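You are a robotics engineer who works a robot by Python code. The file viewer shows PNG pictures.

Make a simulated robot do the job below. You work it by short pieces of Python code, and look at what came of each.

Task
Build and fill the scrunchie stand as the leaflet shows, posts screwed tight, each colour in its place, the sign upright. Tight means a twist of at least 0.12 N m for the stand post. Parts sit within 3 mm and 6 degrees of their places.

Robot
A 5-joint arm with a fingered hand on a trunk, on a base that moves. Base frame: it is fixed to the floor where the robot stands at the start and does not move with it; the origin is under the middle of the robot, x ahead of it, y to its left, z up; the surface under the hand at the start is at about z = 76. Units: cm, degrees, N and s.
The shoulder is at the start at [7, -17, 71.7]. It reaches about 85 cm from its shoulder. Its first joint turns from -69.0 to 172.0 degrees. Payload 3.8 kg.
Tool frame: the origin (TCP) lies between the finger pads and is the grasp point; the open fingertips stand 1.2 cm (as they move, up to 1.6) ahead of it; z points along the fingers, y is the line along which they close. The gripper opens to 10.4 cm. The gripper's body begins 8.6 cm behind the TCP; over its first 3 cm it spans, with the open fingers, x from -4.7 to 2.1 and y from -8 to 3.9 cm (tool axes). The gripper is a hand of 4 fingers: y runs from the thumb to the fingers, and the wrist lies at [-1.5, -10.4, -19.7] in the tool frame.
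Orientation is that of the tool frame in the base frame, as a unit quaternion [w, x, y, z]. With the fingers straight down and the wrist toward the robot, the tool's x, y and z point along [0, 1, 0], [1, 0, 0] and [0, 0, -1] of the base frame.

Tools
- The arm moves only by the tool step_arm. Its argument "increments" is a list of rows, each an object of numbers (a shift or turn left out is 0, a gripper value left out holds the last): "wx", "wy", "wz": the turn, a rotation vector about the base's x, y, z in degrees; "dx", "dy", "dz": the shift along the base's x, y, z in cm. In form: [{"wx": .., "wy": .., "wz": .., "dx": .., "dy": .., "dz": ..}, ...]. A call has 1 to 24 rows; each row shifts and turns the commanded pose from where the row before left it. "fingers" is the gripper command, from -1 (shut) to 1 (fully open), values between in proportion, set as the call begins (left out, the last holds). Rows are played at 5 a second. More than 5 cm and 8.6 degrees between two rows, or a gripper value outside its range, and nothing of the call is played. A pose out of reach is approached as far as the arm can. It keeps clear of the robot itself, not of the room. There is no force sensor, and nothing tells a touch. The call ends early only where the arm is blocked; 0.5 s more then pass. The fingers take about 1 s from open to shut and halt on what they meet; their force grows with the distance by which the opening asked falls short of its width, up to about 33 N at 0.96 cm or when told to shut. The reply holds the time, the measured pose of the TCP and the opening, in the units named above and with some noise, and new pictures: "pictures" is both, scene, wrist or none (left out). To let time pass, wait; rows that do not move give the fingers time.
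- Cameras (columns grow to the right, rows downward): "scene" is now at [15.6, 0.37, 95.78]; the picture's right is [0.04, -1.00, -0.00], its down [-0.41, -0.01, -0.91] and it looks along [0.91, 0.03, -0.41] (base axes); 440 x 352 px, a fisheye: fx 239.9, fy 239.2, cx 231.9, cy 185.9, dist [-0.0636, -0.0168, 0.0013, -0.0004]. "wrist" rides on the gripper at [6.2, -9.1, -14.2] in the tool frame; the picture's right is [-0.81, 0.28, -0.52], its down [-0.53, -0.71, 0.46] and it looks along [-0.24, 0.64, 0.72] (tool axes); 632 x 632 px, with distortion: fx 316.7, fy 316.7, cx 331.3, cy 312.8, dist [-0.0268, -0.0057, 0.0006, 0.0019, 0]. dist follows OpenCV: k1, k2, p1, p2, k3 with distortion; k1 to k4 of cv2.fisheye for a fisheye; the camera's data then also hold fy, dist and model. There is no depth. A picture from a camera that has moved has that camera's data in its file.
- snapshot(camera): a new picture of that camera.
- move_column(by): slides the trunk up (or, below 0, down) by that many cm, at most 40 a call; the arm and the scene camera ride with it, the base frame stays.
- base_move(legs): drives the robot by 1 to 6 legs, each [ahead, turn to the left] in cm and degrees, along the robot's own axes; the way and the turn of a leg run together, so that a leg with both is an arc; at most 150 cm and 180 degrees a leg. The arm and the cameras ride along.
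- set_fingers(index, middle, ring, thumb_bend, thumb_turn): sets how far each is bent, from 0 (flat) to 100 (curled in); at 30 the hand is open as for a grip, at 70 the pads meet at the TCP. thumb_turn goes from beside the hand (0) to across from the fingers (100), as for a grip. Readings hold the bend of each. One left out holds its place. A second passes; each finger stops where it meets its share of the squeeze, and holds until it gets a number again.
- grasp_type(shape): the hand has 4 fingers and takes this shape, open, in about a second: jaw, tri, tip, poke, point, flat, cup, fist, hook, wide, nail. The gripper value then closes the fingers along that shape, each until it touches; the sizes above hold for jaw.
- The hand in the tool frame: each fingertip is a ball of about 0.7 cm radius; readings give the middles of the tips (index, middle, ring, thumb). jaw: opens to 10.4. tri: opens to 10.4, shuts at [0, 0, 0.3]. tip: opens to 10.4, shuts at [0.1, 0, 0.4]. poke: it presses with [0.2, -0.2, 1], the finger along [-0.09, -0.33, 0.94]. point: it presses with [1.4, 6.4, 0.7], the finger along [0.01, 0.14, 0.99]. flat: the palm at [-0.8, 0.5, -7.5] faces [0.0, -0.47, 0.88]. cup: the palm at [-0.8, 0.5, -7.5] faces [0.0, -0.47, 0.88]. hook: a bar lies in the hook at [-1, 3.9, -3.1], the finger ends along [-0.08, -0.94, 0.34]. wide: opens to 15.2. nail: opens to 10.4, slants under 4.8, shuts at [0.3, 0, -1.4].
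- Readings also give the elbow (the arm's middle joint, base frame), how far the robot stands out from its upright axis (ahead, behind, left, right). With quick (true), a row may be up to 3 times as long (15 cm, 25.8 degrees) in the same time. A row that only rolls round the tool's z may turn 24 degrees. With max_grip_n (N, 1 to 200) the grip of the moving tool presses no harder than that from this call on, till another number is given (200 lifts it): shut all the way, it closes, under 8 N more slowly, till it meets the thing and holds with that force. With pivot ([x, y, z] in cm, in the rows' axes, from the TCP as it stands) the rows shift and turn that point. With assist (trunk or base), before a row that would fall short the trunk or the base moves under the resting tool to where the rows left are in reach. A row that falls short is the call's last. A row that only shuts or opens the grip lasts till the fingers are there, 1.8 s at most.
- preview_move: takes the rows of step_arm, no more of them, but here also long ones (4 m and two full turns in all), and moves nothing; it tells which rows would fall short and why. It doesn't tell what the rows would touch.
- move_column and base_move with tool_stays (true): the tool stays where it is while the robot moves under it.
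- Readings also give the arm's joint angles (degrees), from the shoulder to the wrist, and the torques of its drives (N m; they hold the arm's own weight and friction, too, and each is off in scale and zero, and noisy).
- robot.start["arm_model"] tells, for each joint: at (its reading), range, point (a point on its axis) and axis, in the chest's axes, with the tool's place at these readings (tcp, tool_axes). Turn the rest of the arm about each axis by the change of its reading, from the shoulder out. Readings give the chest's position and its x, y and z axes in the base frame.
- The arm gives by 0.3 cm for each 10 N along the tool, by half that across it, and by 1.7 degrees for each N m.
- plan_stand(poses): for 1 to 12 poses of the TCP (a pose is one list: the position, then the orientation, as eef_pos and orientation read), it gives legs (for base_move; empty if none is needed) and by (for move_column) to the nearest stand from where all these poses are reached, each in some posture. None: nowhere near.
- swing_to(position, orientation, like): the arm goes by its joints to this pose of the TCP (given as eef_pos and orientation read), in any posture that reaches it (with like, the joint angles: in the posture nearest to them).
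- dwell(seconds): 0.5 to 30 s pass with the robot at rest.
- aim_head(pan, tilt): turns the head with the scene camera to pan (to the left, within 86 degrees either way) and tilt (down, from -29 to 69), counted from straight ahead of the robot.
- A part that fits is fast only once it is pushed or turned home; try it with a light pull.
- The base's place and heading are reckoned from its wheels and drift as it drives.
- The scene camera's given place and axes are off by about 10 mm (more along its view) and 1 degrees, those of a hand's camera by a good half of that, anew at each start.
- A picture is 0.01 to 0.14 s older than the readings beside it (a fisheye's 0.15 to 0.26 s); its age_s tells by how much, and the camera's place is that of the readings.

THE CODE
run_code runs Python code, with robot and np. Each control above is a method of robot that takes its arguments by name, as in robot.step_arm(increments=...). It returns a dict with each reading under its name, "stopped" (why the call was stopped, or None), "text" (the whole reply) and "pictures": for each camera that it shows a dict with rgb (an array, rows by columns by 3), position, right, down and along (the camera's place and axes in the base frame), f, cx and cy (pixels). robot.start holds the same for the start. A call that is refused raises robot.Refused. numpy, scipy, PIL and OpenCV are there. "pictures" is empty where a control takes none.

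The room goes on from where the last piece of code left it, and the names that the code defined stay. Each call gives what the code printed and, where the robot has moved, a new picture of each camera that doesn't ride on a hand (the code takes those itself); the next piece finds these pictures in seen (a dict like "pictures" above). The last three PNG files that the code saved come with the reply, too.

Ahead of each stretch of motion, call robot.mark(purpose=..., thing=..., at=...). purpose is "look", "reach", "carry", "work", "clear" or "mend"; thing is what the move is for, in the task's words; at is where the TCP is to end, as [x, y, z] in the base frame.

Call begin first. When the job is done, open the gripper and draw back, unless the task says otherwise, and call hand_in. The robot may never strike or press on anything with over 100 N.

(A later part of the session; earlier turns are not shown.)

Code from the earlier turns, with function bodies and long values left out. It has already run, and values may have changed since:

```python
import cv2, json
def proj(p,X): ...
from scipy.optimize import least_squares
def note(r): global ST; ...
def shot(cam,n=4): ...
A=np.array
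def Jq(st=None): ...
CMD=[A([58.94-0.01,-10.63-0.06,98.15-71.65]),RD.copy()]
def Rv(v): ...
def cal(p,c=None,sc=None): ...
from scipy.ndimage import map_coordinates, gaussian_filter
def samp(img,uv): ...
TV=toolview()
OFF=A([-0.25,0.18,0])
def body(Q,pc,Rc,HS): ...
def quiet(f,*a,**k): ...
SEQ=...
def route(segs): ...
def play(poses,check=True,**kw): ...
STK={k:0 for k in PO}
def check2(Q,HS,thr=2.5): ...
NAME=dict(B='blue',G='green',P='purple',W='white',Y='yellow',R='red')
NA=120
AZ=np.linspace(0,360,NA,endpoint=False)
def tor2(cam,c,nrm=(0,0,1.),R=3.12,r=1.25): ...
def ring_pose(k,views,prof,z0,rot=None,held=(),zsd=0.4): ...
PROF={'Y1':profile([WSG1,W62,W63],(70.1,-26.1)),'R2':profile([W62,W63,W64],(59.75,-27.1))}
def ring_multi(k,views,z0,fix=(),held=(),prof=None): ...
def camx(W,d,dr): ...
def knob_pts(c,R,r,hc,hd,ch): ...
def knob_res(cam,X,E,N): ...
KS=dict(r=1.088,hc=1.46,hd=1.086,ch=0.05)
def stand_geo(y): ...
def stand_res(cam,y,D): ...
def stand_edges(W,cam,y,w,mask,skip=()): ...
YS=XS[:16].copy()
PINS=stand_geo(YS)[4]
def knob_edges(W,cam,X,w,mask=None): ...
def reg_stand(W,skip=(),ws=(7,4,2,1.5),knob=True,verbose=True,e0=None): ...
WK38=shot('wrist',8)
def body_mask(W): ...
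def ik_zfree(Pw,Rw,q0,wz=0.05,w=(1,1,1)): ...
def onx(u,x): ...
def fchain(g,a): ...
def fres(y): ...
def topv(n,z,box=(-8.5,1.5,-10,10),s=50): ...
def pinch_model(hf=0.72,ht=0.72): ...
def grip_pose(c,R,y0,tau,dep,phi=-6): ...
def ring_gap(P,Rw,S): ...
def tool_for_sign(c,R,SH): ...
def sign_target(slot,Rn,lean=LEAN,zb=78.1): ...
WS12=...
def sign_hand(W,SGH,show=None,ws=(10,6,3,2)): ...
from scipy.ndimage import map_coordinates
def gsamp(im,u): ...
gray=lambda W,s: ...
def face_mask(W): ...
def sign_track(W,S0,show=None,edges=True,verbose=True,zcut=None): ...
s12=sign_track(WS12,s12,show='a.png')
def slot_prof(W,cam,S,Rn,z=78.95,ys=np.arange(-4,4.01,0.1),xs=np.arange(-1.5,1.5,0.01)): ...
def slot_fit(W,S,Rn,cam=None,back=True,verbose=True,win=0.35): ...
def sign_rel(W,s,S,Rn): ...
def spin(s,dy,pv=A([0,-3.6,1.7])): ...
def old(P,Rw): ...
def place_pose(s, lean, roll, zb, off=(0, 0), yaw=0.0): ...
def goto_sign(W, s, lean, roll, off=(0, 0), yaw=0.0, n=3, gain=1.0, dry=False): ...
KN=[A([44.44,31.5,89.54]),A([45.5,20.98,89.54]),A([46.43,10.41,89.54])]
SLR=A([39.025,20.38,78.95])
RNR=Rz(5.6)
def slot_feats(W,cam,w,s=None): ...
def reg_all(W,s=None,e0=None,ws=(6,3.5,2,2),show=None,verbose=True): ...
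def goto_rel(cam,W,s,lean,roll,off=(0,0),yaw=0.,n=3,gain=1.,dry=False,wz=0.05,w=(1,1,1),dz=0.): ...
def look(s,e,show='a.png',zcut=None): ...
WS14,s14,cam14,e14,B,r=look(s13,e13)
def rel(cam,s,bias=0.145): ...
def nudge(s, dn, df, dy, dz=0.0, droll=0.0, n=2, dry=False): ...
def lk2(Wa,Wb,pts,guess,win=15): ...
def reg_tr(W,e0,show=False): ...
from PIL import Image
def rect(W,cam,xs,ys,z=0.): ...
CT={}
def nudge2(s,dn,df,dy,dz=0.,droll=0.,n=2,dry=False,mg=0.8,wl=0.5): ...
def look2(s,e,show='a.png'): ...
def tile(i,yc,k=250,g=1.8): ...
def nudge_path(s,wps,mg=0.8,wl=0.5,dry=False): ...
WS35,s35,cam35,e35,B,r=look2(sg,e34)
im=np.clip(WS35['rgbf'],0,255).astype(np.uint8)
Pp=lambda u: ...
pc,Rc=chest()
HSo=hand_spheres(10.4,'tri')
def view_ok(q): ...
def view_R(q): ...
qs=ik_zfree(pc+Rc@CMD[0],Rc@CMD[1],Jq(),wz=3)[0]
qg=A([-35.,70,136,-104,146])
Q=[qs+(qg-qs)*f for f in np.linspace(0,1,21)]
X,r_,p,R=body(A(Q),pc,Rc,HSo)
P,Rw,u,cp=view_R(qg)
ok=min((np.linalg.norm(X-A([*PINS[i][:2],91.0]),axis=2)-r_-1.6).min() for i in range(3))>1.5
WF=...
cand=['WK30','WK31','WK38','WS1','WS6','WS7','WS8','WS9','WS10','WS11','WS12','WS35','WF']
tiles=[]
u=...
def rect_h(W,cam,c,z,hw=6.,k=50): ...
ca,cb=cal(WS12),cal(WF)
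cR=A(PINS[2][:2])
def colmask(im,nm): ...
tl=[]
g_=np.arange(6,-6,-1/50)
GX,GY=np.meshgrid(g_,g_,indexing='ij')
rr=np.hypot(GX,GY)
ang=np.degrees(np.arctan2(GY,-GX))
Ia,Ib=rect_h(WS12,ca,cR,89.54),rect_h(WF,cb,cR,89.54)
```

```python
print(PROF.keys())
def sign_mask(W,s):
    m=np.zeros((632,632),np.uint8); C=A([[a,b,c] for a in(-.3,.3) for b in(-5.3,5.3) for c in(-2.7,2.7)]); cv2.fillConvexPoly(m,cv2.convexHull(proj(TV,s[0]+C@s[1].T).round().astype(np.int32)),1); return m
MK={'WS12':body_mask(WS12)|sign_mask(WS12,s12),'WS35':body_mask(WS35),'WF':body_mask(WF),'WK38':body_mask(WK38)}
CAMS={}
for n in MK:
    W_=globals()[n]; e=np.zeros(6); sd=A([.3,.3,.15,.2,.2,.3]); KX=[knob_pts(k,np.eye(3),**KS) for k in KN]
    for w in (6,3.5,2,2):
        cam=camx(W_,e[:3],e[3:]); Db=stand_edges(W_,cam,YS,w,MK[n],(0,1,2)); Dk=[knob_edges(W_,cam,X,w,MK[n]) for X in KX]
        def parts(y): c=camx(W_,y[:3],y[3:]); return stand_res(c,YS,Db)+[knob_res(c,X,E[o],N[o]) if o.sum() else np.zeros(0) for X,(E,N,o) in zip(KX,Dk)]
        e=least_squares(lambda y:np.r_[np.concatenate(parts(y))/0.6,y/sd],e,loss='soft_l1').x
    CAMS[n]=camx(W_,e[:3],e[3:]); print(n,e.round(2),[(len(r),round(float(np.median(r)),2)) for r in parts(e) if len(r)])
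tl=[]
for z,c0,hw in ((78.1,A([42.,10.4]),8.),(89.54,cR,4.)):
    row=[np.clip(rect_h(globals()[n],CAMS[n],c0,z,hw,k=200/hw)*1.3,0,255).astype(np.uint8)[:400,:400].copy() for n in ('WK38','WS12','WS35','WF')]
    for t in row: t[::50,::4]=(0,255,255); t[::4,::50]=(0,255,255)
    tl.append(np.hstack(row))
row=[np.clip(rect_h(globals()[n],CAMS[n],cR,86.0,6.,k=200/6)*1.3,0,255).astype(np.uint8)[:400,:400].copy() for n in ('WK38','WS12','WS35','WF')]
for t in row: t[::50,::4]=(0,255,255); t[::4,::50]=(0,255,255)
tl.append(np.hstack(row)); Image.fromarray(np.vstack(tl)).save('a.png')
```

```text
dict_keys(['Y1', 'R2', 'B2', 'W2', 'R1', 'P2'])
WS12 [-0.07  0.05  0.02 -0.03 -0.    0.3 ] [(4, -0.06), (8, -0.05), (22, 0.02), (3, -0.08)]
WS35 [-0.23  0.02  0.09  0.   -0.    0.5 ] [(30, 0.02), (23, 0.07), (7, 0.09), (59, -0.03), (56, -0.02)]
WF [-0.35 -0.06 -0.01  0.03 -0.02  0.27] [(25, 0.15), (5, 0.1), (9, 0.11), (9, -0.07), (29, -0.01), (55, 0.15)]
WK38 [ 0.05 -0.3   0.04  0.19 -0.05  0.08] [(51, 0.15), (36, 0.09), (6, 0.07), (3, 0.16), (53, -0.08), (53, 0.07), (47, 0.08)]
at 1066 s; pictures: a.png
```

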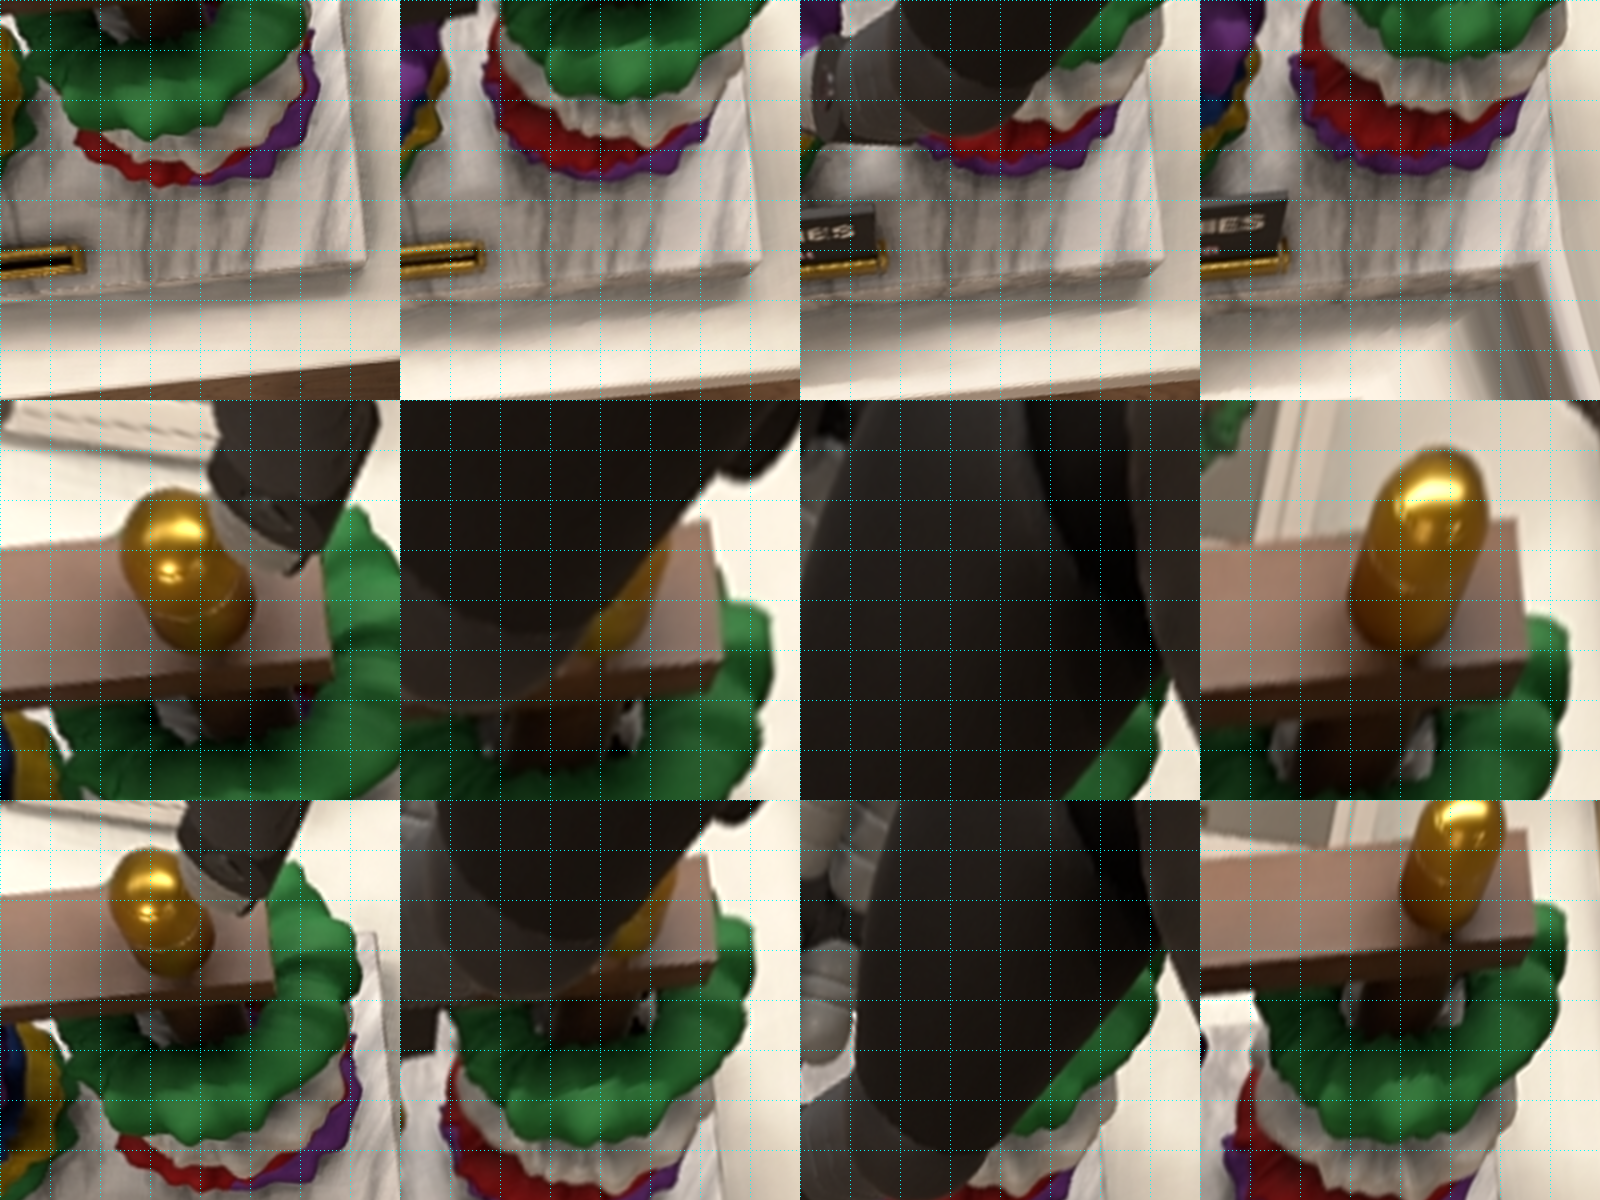

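```python
def occl(cam):
    m=np.zeros((632,632),np.uint8); c,R,L,Wd,pins,top,r=stand_geo(YS); C=A([[a*Wd/2,b*L/2,z] for a in(-1,1) for b in(-1,1) for z in(-1.05,0)])@R.T+c
    cv2.fillConvexPoly(m,cv2.convexHull(proj(cam,C).round().astype(np.int32)),1)
    for k in KN: cv2.fillConvexPoly(m,cv2.convexHull(proj(cam,knob_pts(k,np.eye(3),**KS)).round().astype(np.int32)),1)
    return cv2.dilate(m,np.ones((5,5),np.uint8))
def prof_of(n,c,z,nm):
    W_=globals()[n]; cam=CAMS[n]; U,N,S,uc,hz=tor2(cam,A([*c,z])); U,N,S=U[:NA],N[:NA],S[:NA]; s=np.linspace(-0.8,0.8,81); Pp=U[:,None]+(s[None]*S[:,None])[...,None]*N[:,None]
    im=samp(W_['rgbf'],np.clip(Pp,0,630)); r,g,b=im[...,0],im[...,1],im[...,2]
    v={'green':g-r,'red':r-np.maximum(g,b)-8,'purple':b-g}[nm]; vi=np.median(v[:,:12],1,keepdims=True); vo=np.median(v[:,-10:],1,keepdims=True); ins=np.clip((v-(vi+vo)/2)/np.maximum((vi-vo)/2,1),-1,1)
    sc=2*np.cumsum(ins,1)-ins.sum(1,keepdims=True); i=sc.argmax(1); E=Pp[np.arange(NA),i]; m=MK[n]|occl(cam); Ui=np.clip(E.round().astype(int),0,631)
    ok=(m[Ui[:,1],Ui[:,0]]==0)&(vi[:,0]>6)&((vi-vo)[:,0]>12)&(i>3)&(i<77)&(sc.max(1)>50); return np.where(ok,s[i],np.nan),hz[:NA]
img=np.full((900,1200,3),255,np.uint8); colv={'WK38':(0,0,0),'WS12':(0,0,255),'WS35':(255,150,0),'WF':(255,0,0)}
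for j,(nm,z) in enumerate((('green',86.0),('red',81.5),('purple',79.3))):
    PR={n:prof_of(n,cR,z,nm) for n in CAMS}
    for v in np.arange(-0.6,0.61,0.2): cv2.line(img,(0,int(j*300+150-v*200)),(1200,int(j*300+150-v*200)),(200,200,200),1)
    for n,(p,hz) in PR.items():
        for a,v in zip(AZ,p):
            if np.isfinite(v): cv2.circle(img,(int(a%360/360*1200),int(j*300+150-v*200)),3,colv[n],-1)
    for a_,b_ in (('WK38','WS12'),('WS12','WF'),('WK38','WF'),('WS12','WS35')):
        d=PR[b_][0]-PR[a_][0]; ok=np.isfinite(d)
        if ok.sum()<6: continue
        M=np.c_[np.cos(np.radians(AZ)),np.sin(np.radians(AZ))][ok]; x=least_squares(lambda x:np.r_[(M@x-d[ok])/0.06,x/0.5],[0,0.],loss='soft_l1').x; print(nm,a_,'->',b_,x.round(2),ok.sum())
    if nm=='green':
        for n,(p,hz) in PR.items():
            ok=np.isfinite(p); M=np.c_[np.cos(np.radians(AZ)),np.sin(np.radians(AZ)),np.ones(NA)][ok]; print('   abs',n,least_squares(lambda x:np.r_[(M@x-p[ok])/0.2,x[:2]/0.6,x[2]/0.03],[0,0,0.]).x.round(2),ok.sum())
Image.fromarray(img).save('a.png')
```

```text
green WK38 -> WS12 [0.04 0.01] 31
green WS12 -> WF [ 0.16 -0.23] 43
green WK38 -> WF [ 0.18 -0.14] 44
   abs WS12 [ 0.21  0.35 -0.01] 45
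   abs WS35 [0. 0. 0.] 0
   abs WF [ 0.4  -0.08  0.01] 62
   abs WK38 [0.35 0.08 0.11] 60
red WS12 -> WF [ 0.12 -0.34] 26
red WS12 -> WS35 [ 0.06 -0.72] 8
purple WK38 -> WS12 [ 0.11 -0.11] 15
purple WS12 -> WF [ 0.2  -0.25] 24
purple WK38 -> WF [ 0.22 -0.24] 16
purple WS12 -> WS35 [ 0.22 -0.25] 21
at 1066 s; pictures: a.png
```

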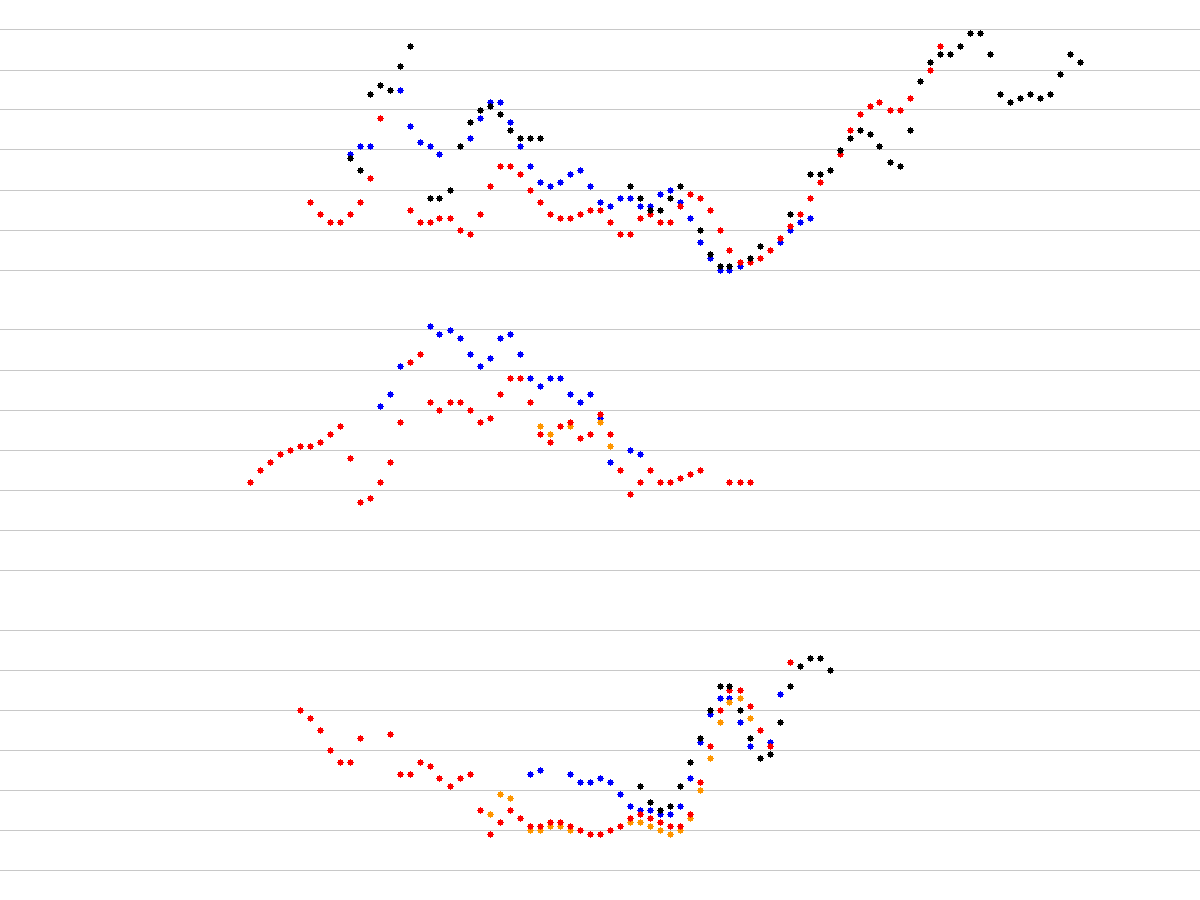

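```python
CT[12]=CAMS['WS12']
try: CT[14]=quiet(reg_tr,WS14,e14)[0]
except Exception as ex: print(ex)
def rect_b(W,cam,x0,x1,y0,y1,z,k=50):
    xs=np.arange(x1,x0,-1/k); ys=np.arange(y1,y0,-1/k); G=np.stack(np.meshgrid(xs,ys,indexing='ij'),-1).reshape(-1,2); u=proj(cam,np.c_[G,np.full(len(G),z)])
    return np.stack([map_coordinates(W['rgbf'][...,ch],[u[:,1],u[:,0]],order=3,mode='nearest') for ch in range(3)],-1).reshape(len(xs),len(ys),3)
tl=[]
for i in (12,13,14,15,16,17,18,19,20,22,23,24,25,26,27,28,29,30,31,32,33,34,35):
    t=np.clip(255*(np.clip(rect_b(globals()['WS%d'%i],CT[i],41.,46.,5.,11.,79.3),0,255)/200)**0.7,0,255).astype(np.uint8)[:250,:300].copy(); t[::50,::4]=(0,255,255); t[::4,::50]=(0,255,255); cv2.putText(t,str(i),(5,22),0,0.7,(255,255,0),2); tl.append(t)
t=np.clip(255*(np.clip(rect_b(WF,CAMS['WF'],41.,46.,5.,11.,79.3),0,255)/200)**0.7,0,255).astype(np.uint8)[:250,:300].copy(); t[::50,::4]=(0,255,255); t[::4,::50]=(0,255,255); tl.append(t)
t=np.clip(255*(np.clip(rect_b(WK38,CAMS['WK38'],41.,46.,5.,11.,79.3),0,255)/200)**0.7,0,255).astype(np.uint8)[:250,:300].copy(); t[::50,::4]=(0,255,255); t[::4,::50]=(0,255,255); tl.append(t)
Image.fromarray(np.vstack([np.hstack(tl[i:i+5]) for i in range(0,25,5)])).save('a.png')
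```

```text
at 1066 s; pictures: a.png
```

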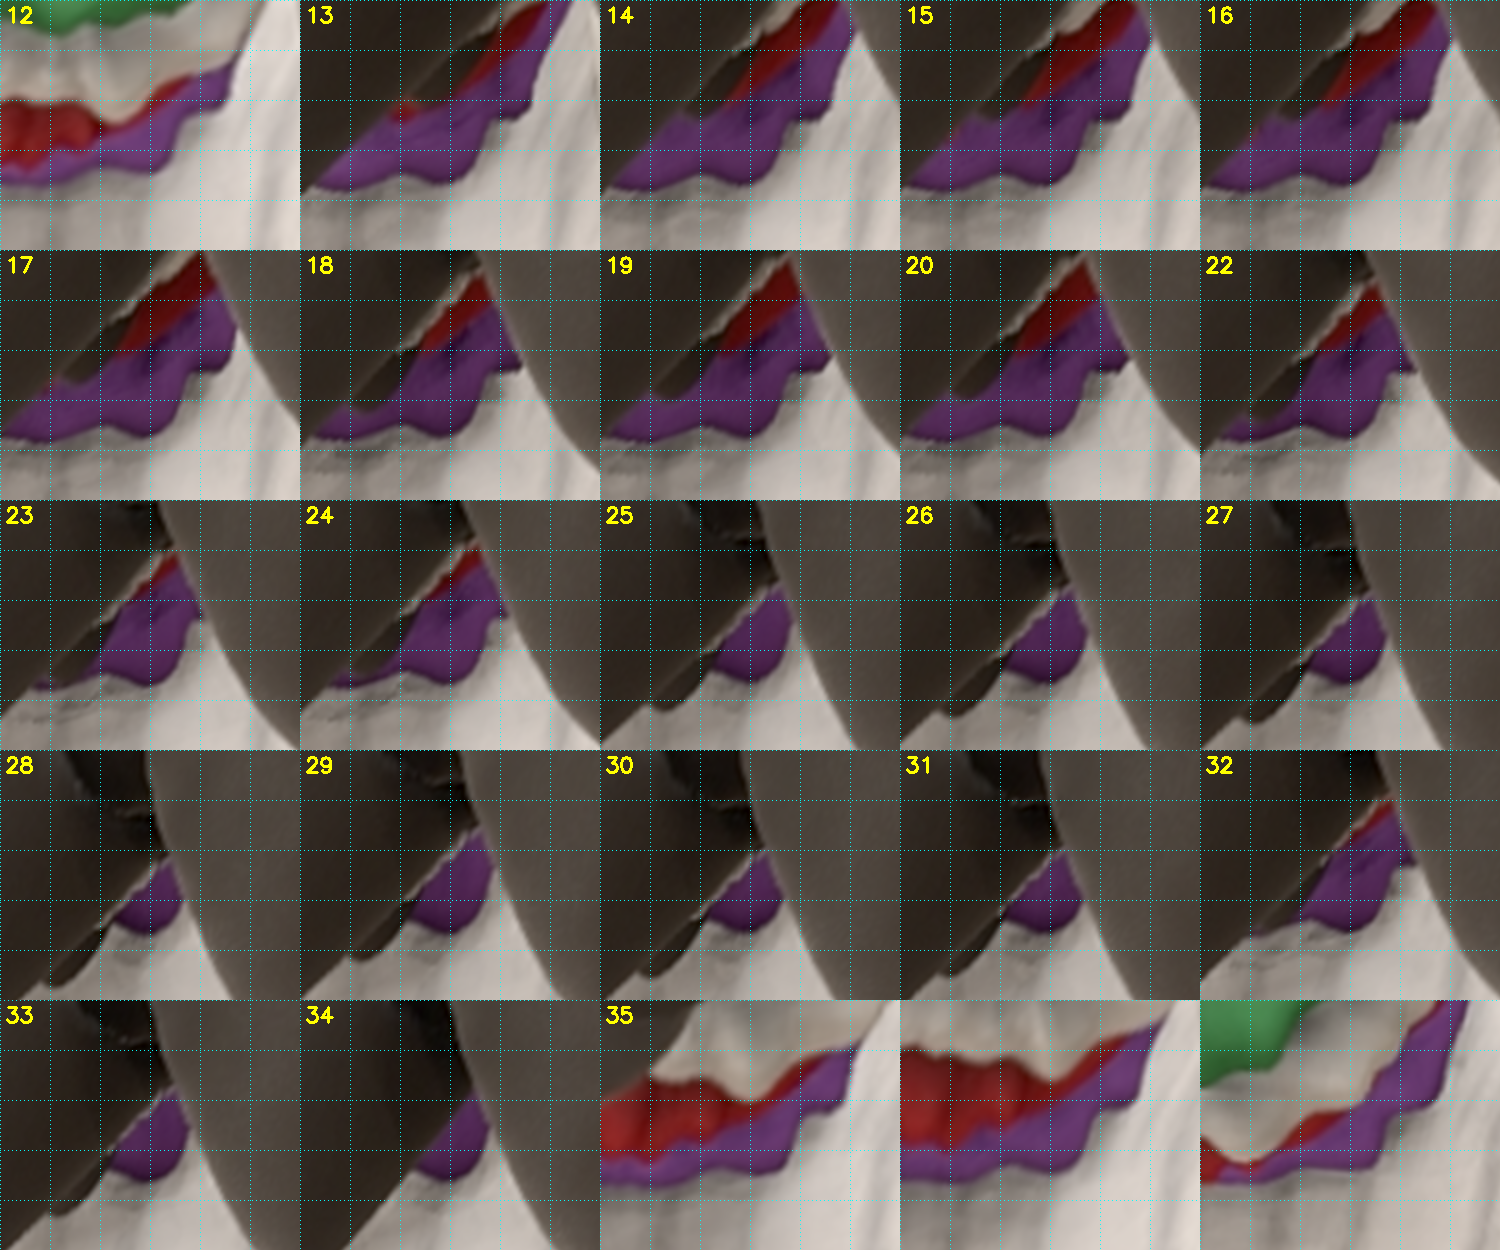

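```python
def marble_align(Wa,ca,Ma,Wb,cb,Mb):
    # refine camera b so that the marble's top matches picture a
    g=np.stack(np.meshgrid(np.arange(-7.6,2,0.08),np.arange(-16.3,16.3,0.08),indexing='ij'),-1).reshape(-1,2); X=np.c_[A(PINS[1][:2])+g@RNR[:2,:2].T,np.full(len(g),78.1)]
    def bad(W,c,M):
        m=M.copy(); a=np.linspace(0,6.28,30)
        for P_ in PINS: cv2.fillConvexPoly(m,cv2.convexHull(proj(c,A([[P_[0]+5.3*np.cos(t),P_[1]+5.3*np.sin(t),z] for t in a for z in (78.1,87.3)])).round().astype(np.int32)),1)
        cv2.fillConvexPoly(m,cv2.convexHull(proj(c,A([SLR+RNR@A([x,y,z]) for x in(-.9,.9) for y in(-5.8,5.8) for z in(-1,4.3)])).round().astype(np.int32)),1)
        u=proj(c,X); ui=np.clip(u.round().astype(int),0,631); return (m[ui[:,1],ui[:,0]]>0)|(u<3).any(1)|(u>628).any(1)
    ok=~bad(Wa,ca,Ma)&~bad(Wb,cb,Mb); X=X[ok]; y=np.zeros(6)
    def cam_(y):
        c=dict(cb); R=Rv(np.radians([0,0,y[2]])); piv=A([41,21,78.1]); c['position']=piv+R@(cb['position']-piv)+[y[0],y[1],y[3]]
        for k in('right','down','along'): c[k]=R@cb[k]
        return c
    for s in (2.,0.9):
        f=lambda W:np.log(gaussian_filter(W['rgbf'].mean(2),s)+5); fa,fb=f(Wa),f(Wb); va=gsamp(fa,proj(ca,X)); B=np.c_[np.ones(len(X)),X[:,:2]-[41,21],(X[:,:2]-[41,21])**2]
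        def rs(y): d=gsamp(fb,proj(cam_(y),X))-va; return np.r_[(d-B@np.linalg.lstsq(B,d,rcond=None)[0])/0.03,y[3]/0.02]
        so=least_squares(rs,y[:4],loss='soft_l1',x_scale=[.1,.1,.3,.1],jac='3-point',diff_step=None); y=so.x
    print('  align',y.round(2),len(X),'mad',np.median(abs(so.fun)).round(2)); return cam_(y)
def ring_delta(Wa,ca,Ma,Wb,cb,Mb,c,z,nm,al):
    Ia,Ib=rect_h(Wa,ca,c,z),rect_h(Wb,cb,c,z); mk=lambda W,cm,M:rect_h({'rgbf':np.repeat(cv2.dilate(M,np.ones((3,3),np.uint8))[...,None].astype(float),3,2)},cm,c,z)[...,0]>0.3
    def cm(im):
        r,g,b=im[...,0],im[...,1],im[...,2]; return gaussian_filter({'green':g-r,'purple':np.minimum(b-g,(r-g)*3),'blue':b-r,'red':r-np.maximum(g,b)}[nm],2)
    Fa,Fb=cm(Ia),cm(Ib); m=(rr>3.7)&(rr<5.4)&(ang>al[0])&(ang<al[1])&~mk(Wa,ca,Ma)&~mk(Wb,cb,Mb)
    nrm=lambda F:np.clip((F-np.percentile(F[m],15))/(np.percentile(F[m],92)-np.percentile(F[m],15)),0,0.8)
    Fa,Fb=nrm(Fa),nrm(Fb); gy,gx=np.gradient(gaussian_filter(Fa,2)); gi=np.indices(Fa.shape)-300; outer=((gy*gi[0]+gx*gi[1])/np.maximum(np.hypot(*gi),1)<-0.012); m&=cv2.dilate(outer.astype(np.uint8),np.ones((7,7),np.uint8))>0; ii,jj=np.nonzero(m)
    so=least_squares(lambda x:map_coordinates(Fb,[ii-x[0]*50,jj-x[1]*50],order=1)-Fa[ii,jj],[0,0.],x_scale=.1,jac='3-point',loss='soft_l1',f_scale=0.1); print('   ',nm,z,'shift',so.x.round(2),len(ii),'rms',np.std(so.fun).round(2))
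    return np.hstack([np.clip(Ia*1.4,0,255),np.clip(Ib*1.4,0,255)]).astype(np.uint8)
tl=[]
for a_,b_ in (('WS12','WS35'),('WS12','WF'),('WK38','WF')):
    Wa,Wb=globals()[a_],globals()[b_]; print(a_,b_); cb_=marble_align(Wa,CAMS[a_],MK[a_],Wb,CAMS[b_],MK[b_])
    t=ring_delta(Wa,CAMS[a_],MK[a_],Wb,cb_,MK[b_],cR,79.3,'purple',(-70,70)); tl.append(t)
    ring_delta(Wa,CAMS[a_],MK[a_]|occl(CAMS[a_]),Wb,cb_,MK[b_]|occl(cb_),cR,86.0,'green',(-90,70))
    for c_,nm in ((A(PINS[0][:2]),'blue'),(A(PINS[1][:2]),'green')):
        try: ring_delta(Wa,CAMS[a_],MK[a_],Wb,cb_,MK[b_],c_,79.3,nm,(-60,70))
        except Exception as ex: print('   ',nm,'not visible')
im=np.vstack([t[200:] for t in tl]).copy(); im[::50,::4]=(0,255,255); im[::4,::50]=(0,255,255); Image.fromarray(im).save('a.png')
```

```text
WS12 WS35
  align [ 0.04  0.07 -0.21 -0.06] 10484 mad 0.58
    purple 79.3 shift [ 0.09 -0.07] 7586 rms 0.05
Traceback (most recent call last):
  File "code453", line 32, in <module>
    ring_delta(Wa,CAMS[a_],MK[a_]|occl(CAMS[a_]),Wb,cb_,MK[b_]|occl(cb_),cR,86.0,'green',(-90,70))
    ~~~~~~~~~~^^^^^^^^^^^^^^^^^^^^^^^^^^^^^^^^^^^^^^^^^^^^^^^^^^^^^^^^^^^^^^^^^^^^^^^^^^^^^^^^^^^^
  File "code453", line 25, in ring_delta
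    Fa,Fb=nrm(Fa),nrm(Fb); gy,gx=np.gradient(gaussian_filter(Fa,2)); gi=np.indices(Fa.shape)-300; outer=((gy*gi[0]+gx*gi[1])/np.maximum(np.hypot(*gi),1)<-0.012); m&=cv2.dilate(outer.astype(np.uint8),np.ones((7,7),np.uint8))>0; ii,jj=np.nonzero(m)
          ~~~^^^^
  File "code453", line 24, in <lambda>
    nrm=lambda F:np.clip((F-np.percentile(F[m],15))/(np.percentile(F[m],92)-np.percentile(F[m],15)),0,0.8)
                            ~~~~~~~~~~~~~^^^^^^^^^
IndexError: index -1 is out of bounds for axis 0 with size 0
at 1066 s; pictures: none, as the robot has not moved
```

```python
tl=[]
for a_,b_ in (('WS12','WS35'),('WS12','WF'),('WK38','WF')):
    Wa,Wb=globals()[a_],globals()[b_]; print(a_,b_); cb_=marble_align(Wa,CAMS[a_],MK[a_],Wb,CAMS[b_],MK[b_])
    for c_,z,nm,al,lab in ((cR,79.3,'purple',(-70,70),'R'),(cR,86.0,'green',(-90,70),'R'),(A(PINS[0][:2]),79.3,'blue',(-60,70),'L'),(A(PINS[1][:2]),79.3,'green',(-60,70),'M'),(A(PINS[0][:2]),86.0,'red',(-60,70),'skip'),(A(PINS[1][:2]),86.0,'purple',(-80,70),'M')):
        if lab=='skip': continue
        try:
            print(lab,end=''); t=ring_delta(Wa,CAMS[a_],MK[a_]|occl(CAMS[a_]),Wb,cb_,MK[b_]|occl(cb_),c_,z,nm,al)
            if lab=='R' and a_=='WS12' and b_=='WF': tl.append(t)
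        except Exception as ex: print('   ',nm,'not visible')
im=np.vstack(tl).copy(); im[::50,::4]=(0,255,255); im[::4,::50]=(0,255,255); Image.fromarray(im).save('a.png')
```

```text
WS12 WS35
  align [ 0.04  0.07 -0.21 -0.06] 10484 mad 0.58
R    purple 79.3 shift [ 0.09 -0.07] 7586 rms 0.05
R    green not visible
L    blue 79.3 shift [-0.01 -0.01] 12034 rms 0.05
M    green 79.3 shift [-0.01 -0.  ] 15307 rms 0.1
M    purple 86.0 shift [-0.01  0.  ] 11271 rms 0.12
WS12 WF
  align [ 0.01  0.08  0.05 -0.03] 8149 mad 0.83
R    purple 79.3 shift [ 0.06 -0.07] 14003 rms 0.09
R    green 86.0 shift [ 0.09 -0.17] 12355 rms 0.08
L    blue 79.3 shift [ 0.11 -0.11] 2269 rms 0.1
M    green 79.3 shift [ 0.05 -0.11] 10326 rms 0.22
M    purple 86.0 shift [-0.12  0.13] 8195 rms 0.11
WK38 WF
  align [-0.06  0.02  0.19  0.15] 7494 mad 1.26
R    purple 79.3 shift [ 0.07 -0.03] 7730 rms 0.08
R    green 86.0 shift [ 0.15 -0.07] 20827 rms 0.22
L    blue 79.3 shift [ 0.69 -0.27] 1055 rms 0.1
M    green 79.3 shift [ 0.01 -0.01] 10229 rms 0.27
M    purple 86.0 shift [-0.25  0.35] 8202 rms 0.19
at 1066 s; pictures: a.png
```

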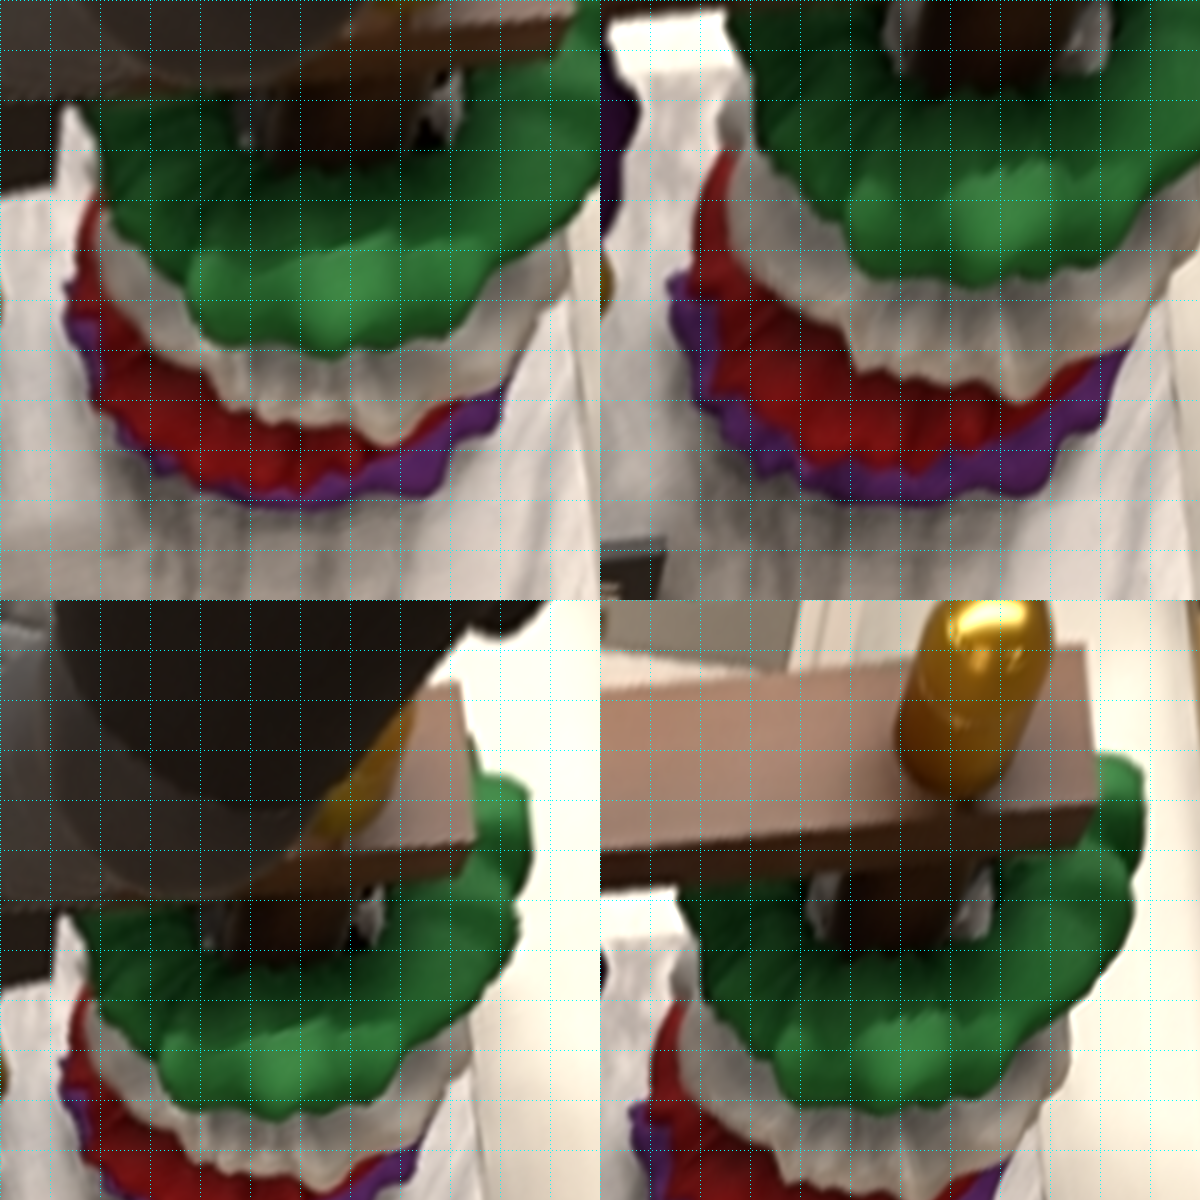

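```python
seenp={}
def walk(nm,v,d=0):
    if isinstance(v,dict):
        if 'rgbf' in v and 'st' in v:
            if v['rgbf'].shape[0]==632 and id(v['rgbf']) not in seenp: seenp[id(v['rgbf'])]=(nm,v)
        elif d<2 and len(v)<200:
            for k,x in v.items(): walk(nm+'[%r]'%(k,),x,d+1)
    elif isinstance(v,(list,tuple)) and d<2 and len(v)<200:
        for k,x in enumerate(v): walk(nm+'[%d]'%k,x,d+1)
for k,v in list(globals().items()):
    if not k.startswith('_') and k not in ('seenp','LOG','Wa','Wb','W_','CT','CAMS'): walk(k,v)
PICS=sorted(seenp.values(),key=lambda a:a[1]['st']['t']); out=[]
for nm,W_ in PICS:
    c=cal(W_); C=A([*cR,83.]); u=proj(c,C[None])[0]; v=c['position']-C
    if (u>20).all() and (u<612).all() and np.linalg.norm(v)<48 and W_['st']['t']<1000: out.append('%s t%.0f u(%d,%d) v(%.0f,%.0f,%.0f)'%(nm,W_['st']['t'],*u,*v))
print(len(PICS)); print('; '.join(out))
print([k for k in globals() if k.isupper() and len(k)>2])
```

```text
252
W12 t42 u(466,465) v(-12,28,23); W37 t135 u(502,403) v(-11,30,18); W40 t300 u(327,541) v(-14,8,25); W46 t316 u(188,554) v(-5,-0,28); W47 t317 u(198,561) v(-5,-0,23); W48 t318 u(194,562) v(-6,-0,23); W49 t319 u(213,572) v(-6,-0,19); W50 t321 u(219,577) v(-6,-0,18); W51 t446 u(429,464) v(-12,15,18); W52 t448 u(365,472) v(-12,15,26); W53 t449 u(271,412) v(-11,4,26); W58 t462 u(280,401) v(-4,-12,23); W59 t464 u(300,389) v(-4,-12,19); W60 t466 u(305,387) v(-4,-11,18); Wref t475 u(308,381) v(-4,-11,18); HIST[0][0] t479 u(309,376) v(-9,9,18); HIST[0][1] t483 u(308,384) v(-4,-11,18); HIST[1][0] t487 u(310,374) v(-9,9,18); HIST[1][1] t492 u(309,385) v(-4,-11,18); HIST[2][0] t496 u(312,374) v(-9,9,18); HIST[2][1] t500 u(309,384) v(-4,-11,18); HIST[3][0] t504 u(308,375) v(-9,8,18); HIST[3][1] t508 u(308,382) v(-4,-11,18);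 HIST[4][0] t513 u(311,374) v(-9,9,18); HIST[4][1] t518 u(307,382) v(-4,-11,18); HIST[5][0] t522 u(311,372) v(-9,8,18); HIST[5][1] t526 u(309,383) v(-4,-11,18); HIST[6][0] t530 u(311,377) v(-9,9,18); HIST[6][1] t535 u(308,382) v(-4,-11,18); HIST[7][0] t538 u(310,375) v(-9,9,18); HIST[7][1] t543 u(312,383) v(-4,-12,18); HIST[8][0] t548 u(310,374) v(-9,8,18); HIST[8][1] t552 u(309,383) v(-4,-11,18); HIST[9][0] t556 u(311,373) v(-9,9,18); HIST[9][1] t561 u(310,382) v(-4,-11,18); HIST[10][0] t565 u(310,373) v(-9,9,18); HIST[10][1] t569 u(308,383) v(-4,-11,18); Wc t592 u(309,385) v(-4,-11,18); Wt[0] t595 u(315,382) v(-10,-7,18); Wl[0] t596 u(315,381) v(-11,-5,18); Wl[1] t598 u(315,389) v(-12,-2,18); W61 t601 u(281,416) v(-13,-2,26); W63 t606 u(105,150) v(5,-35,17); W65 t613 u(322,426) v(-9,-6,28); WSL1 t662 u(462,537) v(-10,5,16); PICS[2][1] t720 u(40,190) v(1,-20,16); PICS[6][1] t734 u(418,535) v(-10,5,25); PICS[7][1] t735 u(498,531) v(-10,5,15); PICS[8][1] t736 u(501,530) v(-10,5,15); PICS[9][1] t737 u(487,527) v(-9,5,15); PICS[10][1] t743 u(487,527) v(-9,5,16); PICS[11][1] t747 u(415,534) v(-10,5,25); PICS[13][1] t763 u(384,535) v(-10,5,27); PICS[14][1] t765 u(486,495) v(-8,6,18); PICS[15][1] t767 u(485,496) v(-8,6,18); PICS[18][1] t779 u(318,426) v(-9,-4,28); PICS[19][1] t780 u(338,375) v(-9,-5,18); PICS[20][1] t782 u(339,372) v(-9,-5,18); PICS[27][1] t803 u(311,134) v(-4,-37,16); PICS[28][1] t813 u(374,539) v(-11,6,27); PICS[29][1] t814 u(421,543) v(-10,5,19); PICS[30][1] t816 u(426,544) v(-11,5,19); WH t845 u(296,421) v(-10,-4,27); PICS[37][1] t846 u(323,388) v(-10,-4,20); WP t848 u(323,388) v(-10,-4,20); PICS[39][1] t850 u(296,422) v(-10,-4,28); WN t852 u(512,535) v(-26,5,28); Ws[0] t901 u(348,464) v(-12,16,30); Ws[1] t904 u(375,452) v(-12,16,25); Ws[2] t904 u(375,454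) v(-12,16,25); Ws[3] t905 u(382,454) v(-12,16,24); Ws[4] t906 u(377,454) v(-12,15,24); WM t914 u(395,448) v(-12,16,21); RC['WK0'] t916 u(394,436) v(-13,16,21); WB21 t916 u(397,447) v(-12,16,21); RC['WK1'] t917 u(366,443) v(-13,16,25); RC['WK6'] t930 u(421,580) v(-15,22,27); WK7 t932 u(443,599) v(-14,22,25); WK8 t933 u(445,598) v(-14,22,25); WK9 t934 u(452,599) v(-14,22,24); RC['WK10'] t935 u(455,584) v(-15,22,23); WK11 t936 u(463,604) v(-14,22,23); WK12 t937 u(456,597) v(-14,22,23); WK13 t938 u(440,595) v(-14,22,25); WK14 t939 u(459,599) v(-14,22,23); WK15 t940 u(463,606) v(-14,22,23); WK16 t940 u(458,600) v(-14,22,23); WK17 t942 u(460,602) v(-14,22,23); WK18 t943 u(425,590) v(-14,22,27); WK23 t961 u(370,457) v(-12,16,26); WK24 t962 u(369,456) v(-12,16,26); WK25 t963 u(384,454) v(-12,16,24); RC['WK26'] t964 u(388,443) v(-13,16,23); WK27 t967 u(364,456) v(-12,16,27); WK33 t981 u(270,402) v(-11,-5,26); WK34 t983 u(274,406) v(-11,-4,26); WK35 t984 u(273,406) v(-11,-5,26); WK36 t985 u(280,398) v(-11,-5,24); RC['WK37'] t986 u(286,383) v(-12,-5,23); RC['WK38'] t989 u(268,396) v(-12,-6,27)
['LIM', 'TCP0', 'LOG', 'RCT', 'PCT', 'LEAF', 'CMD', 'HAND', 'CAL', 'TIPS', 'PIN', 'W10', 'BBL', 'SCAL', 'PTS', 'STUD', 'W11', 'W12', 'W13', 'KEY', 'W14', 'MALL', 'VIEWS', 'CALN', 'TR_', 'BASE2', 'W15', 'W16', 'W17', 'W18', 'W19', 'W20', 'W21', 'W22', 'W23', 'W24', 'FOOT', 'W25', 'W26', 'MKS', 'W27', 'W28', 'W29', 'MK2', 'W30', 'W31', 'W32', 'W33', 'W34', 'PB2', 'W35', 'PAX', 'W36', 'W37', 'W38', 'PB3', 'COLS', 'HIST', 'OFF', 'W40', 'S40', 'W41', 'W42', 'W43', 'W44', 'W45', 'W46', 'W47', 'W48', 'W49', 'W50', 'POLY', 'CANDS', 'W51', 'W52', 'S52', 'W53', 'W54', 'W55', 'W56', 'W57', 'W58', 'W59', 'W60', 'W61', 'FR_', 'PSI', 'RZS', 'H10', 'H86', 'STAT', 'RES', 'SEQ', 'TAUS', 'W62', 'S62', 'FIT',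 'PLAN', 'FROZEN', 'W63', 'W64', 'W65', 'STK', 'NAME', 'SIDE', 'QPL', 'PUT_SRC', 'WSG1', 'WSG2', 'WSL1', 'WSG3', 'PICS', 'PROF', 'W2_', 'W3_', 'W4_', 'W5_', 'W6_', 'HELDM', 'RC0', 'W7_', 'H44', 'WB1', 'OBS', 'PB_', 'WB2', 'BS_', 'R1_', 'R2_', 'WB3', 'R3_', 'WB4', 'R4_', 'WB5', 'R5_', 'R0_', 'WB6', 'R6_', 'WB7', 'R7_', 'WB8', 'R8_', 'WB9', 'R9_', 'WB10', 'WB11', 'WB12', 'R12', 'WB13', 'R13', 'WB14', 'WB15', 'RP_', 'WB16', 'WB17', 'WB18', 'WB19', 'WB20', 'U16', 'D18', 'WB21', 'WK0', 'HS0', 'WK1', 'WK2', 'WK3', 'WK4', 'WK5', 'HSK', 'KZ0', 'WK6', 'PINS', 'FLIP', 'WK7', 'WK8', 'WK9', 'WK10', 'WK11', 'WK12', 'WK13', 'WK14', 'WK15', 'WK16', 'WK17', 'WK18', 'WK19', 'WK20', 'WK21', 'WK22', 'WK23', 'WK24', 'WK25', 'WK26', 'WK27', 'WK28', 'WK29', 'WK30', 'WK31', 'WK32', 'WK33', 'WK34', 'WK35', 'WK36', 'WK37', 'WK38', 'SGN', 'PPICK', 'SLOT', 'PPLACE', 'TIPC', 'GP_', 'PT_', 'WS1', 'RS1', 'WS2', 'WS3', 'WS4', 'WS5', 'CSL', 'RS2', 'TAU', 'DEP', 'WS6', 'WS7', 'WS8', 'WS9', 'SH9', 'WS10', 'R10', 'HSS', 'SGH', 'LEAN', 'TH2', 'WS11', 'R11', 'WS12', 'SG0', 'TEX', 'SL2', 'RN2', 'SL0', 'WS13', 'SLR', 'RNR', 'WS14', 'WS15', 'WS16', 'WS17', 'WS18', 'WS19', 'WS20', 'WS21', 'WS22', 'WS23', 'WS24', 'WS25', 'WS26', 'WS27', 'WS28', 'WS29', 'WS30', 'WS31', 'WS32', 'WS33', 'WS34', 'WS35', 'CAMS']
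at 1066 s; pictures: none, as the robot has not moved
```

```python
def at(t): return min(PICS,key=lambda a:abs(a[1]['st']['t']-t))[1]
ts=[601,613,662,734,747,763,765,779,780,782,813,816,845,846,848,850,852,901,961,989]
tl=[]
for t in ts:
    W_=at(t); c=cal(W_); z=79.3 if t<650 else 81.5 if t<779 else 83.8 if t<845 else 86
    im=np.clip(rect_h(W_,c,cR,z,6.,25)*1.4,0,255).astype(np.uint8)[:300,:300].copy(); cv2.circle(im,(150,150),int(4.37*25),(0,255,255),1); cv2.putText(im,'%.0f'%W_['st']['t'],(5,22),0,0.7,(255,255,0),2); tl.append(im)
Image.fromarray(np.vstack([np.hstack(tl[i:i+5]) for i in range(0,20,5)])).save('a.png')
print(STK,NAME,SEQ if len(str(SEQ))<600 else type(SEQ)); print({k:(np.isfinite(v[:NA]).sum(),np.isfinite(v[NA:]).sum()) for k,v in PROF.items()}); print(OFF if len(str(OFF))<500 else type(OFF))
```

```text
{'L': 4, 'M': 4, 'R': 4} {'B': 'blue', 'G': 'green', 'P': 'purple', 'W': 'white', 'Y': 'yellow', 'R': 'red'} [[('L', 'B'), ('M', 'G'), ('R', 'P')], [('L', 'W'), ('M', 'Y'), ('R', 'R')], [('L', 'R'), ('M', 'B'), ('R', 'W')], [('L', 'Y'), ('M', 'P'), ('R', 'G')]]
{'Y1': (np.int64(120), np.int64(120)), 'R2': (np.int64(112), np.int64(120)), 'B2': (np.int64(71), np.int64(81)), 'W2': (np.int64(71), np.int64(120)), 'R1': (np.int64(80), np.int64(98)), 'P2': (np.int64(71), np.int64(83))}
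[-0.25  0.18  0.  ]
at 1066 s; pictures: a.png
```

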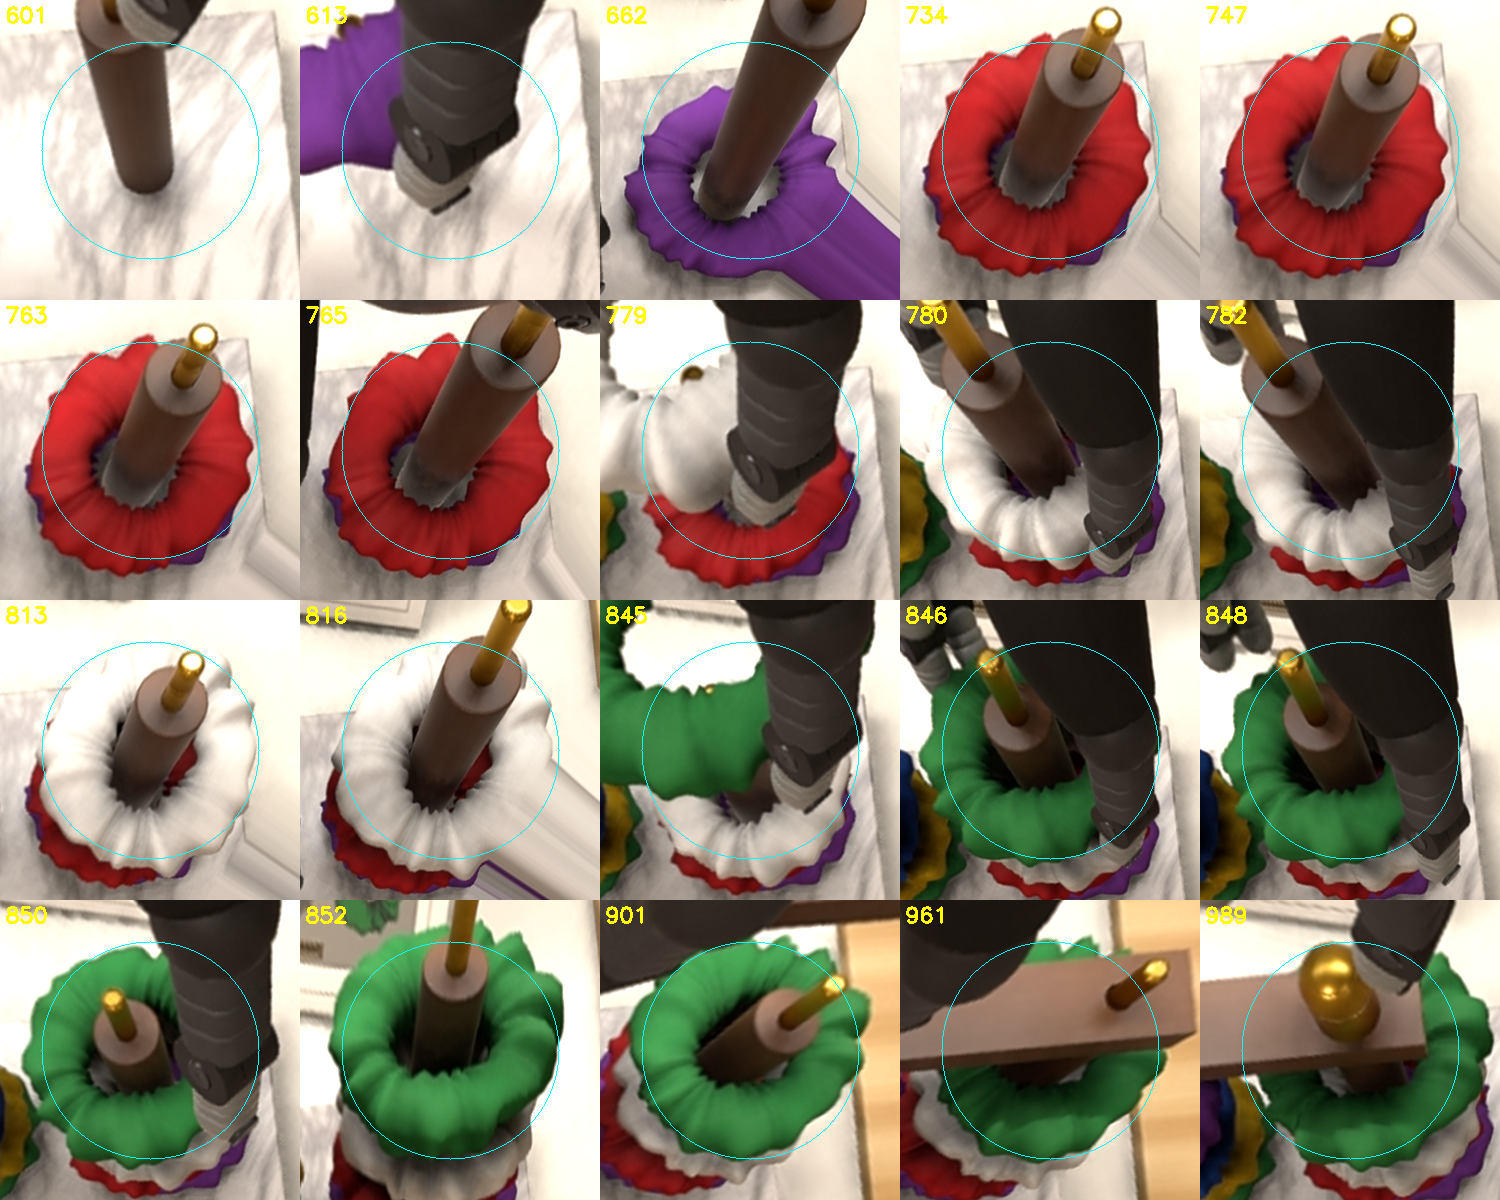

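```python
sv=dict(STK)
try:
    STK.update(L=1,M=1,R=1); print('purple'); ring_multi('R',[at(662)],79.3)
    STK.update(L=2,M=2,R=2); print('red')
    for vs in ([734,747,763],[765,767],[734,747,763,765,735,743]): ring_multi('R',[at(t) for t in vs],81.5)
    for nm in ('R1','R2'): print(nm,end=' '); ring_pose('R',[at(734),at(763),at(765)],PROF[nm],81.5)
    STK.update(L=3,M=3,R=3); print('white')
    for vs in ([813,814,816],[813,816,782]): ring_multi('R',[at(t) for t in vs],83.75)
    print('W2',end=' '); ring_pose('R',[at(813),at(816),at(782)],PROF['W2'],83.75)
    STK.update(L=4,M=4,R=4); print('green')
    for vs in ([850,852],[848,850,852],[901,850],[901,850,852]): ring_multi('R',[at(t) for t in vs],86.0)
finally: STK.update(sv)
```

```text
purple
R offset [-0.06 -0.06] z 79.31 tilt [3.6 5. ] r [-0.04 -0.03] sd [0.17 0.09 0.32] [174]
red
R offset [-0.33  0.22] z 81.39 tilt [-8.7  0.7] r [-0.13  0.11] sd [0.14 0.08 0.4 ] [185, 164, 178]
R offset [-0.09  0.07] z 81.2 tilt [-3.4  1.4] r [-0.06  0.1 ] sd [0.16 0.11 0.39] [179, 178]
R offset [-0.49  0.3 ] z 81.97 tilt [-9.   1.6] r [-0.25  0.17] sd [0.13 0.07 0.31] [185, 164, 178, 179, 175, 173]
R1 R offset [-0.2   0.16] z 81.62 tilt [-5.3 -9.7] rot 87 cost 0.175 vs 0.443 n 459
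R2 R offset [-0.27  0.11] z 81.4 tilt [-0.7 -0.1] rot 348 cost 0.122 vs 0.432 n 518
white
R offset [ 0.13 -0.31] z 83.83 tilt [-16.7   1.6] r [0.05 0.19] sd [0.16 0.09 0.32] [114, 127, 127]
R offset [-0.23 -0.17] z 84.33 tilt [-13.8  -1.8] r [0.01 0.19] sd [0.1  0.05 0.21] [114, 127, 100]
W2 R offset [-0.31 -0.19] z 84.77 tilt [-24.3   0.6] rot 309 cost 0.449 vs 0.556 n 329
green
R offset [-0.38  0.21] z 86.59 tilt [6.  2.5] r [0.01 0.03] sd [0.12 0.06 0.16] [105, 155]
R offset [-0.15  0.12] z 86.29 tilt [6.2 3. ] r [0.02 0.01] sd [0.09 0.05 0.13] [123, 105, 155]
R offset [-0.33  0.49] z 86.66 tilt [4.3 1.1] r [-0.16  0.11] sd [0.1  0.09 0.18] [149, 105]
R offset [-0.19  0.22] z 86.39 tilt [3.8 1.9] r [-0.05  0.05] sd [0.08 0.06 0.12] [149, 105, 155]
at 1066 s; pictures: none, as the robot has not moved
```

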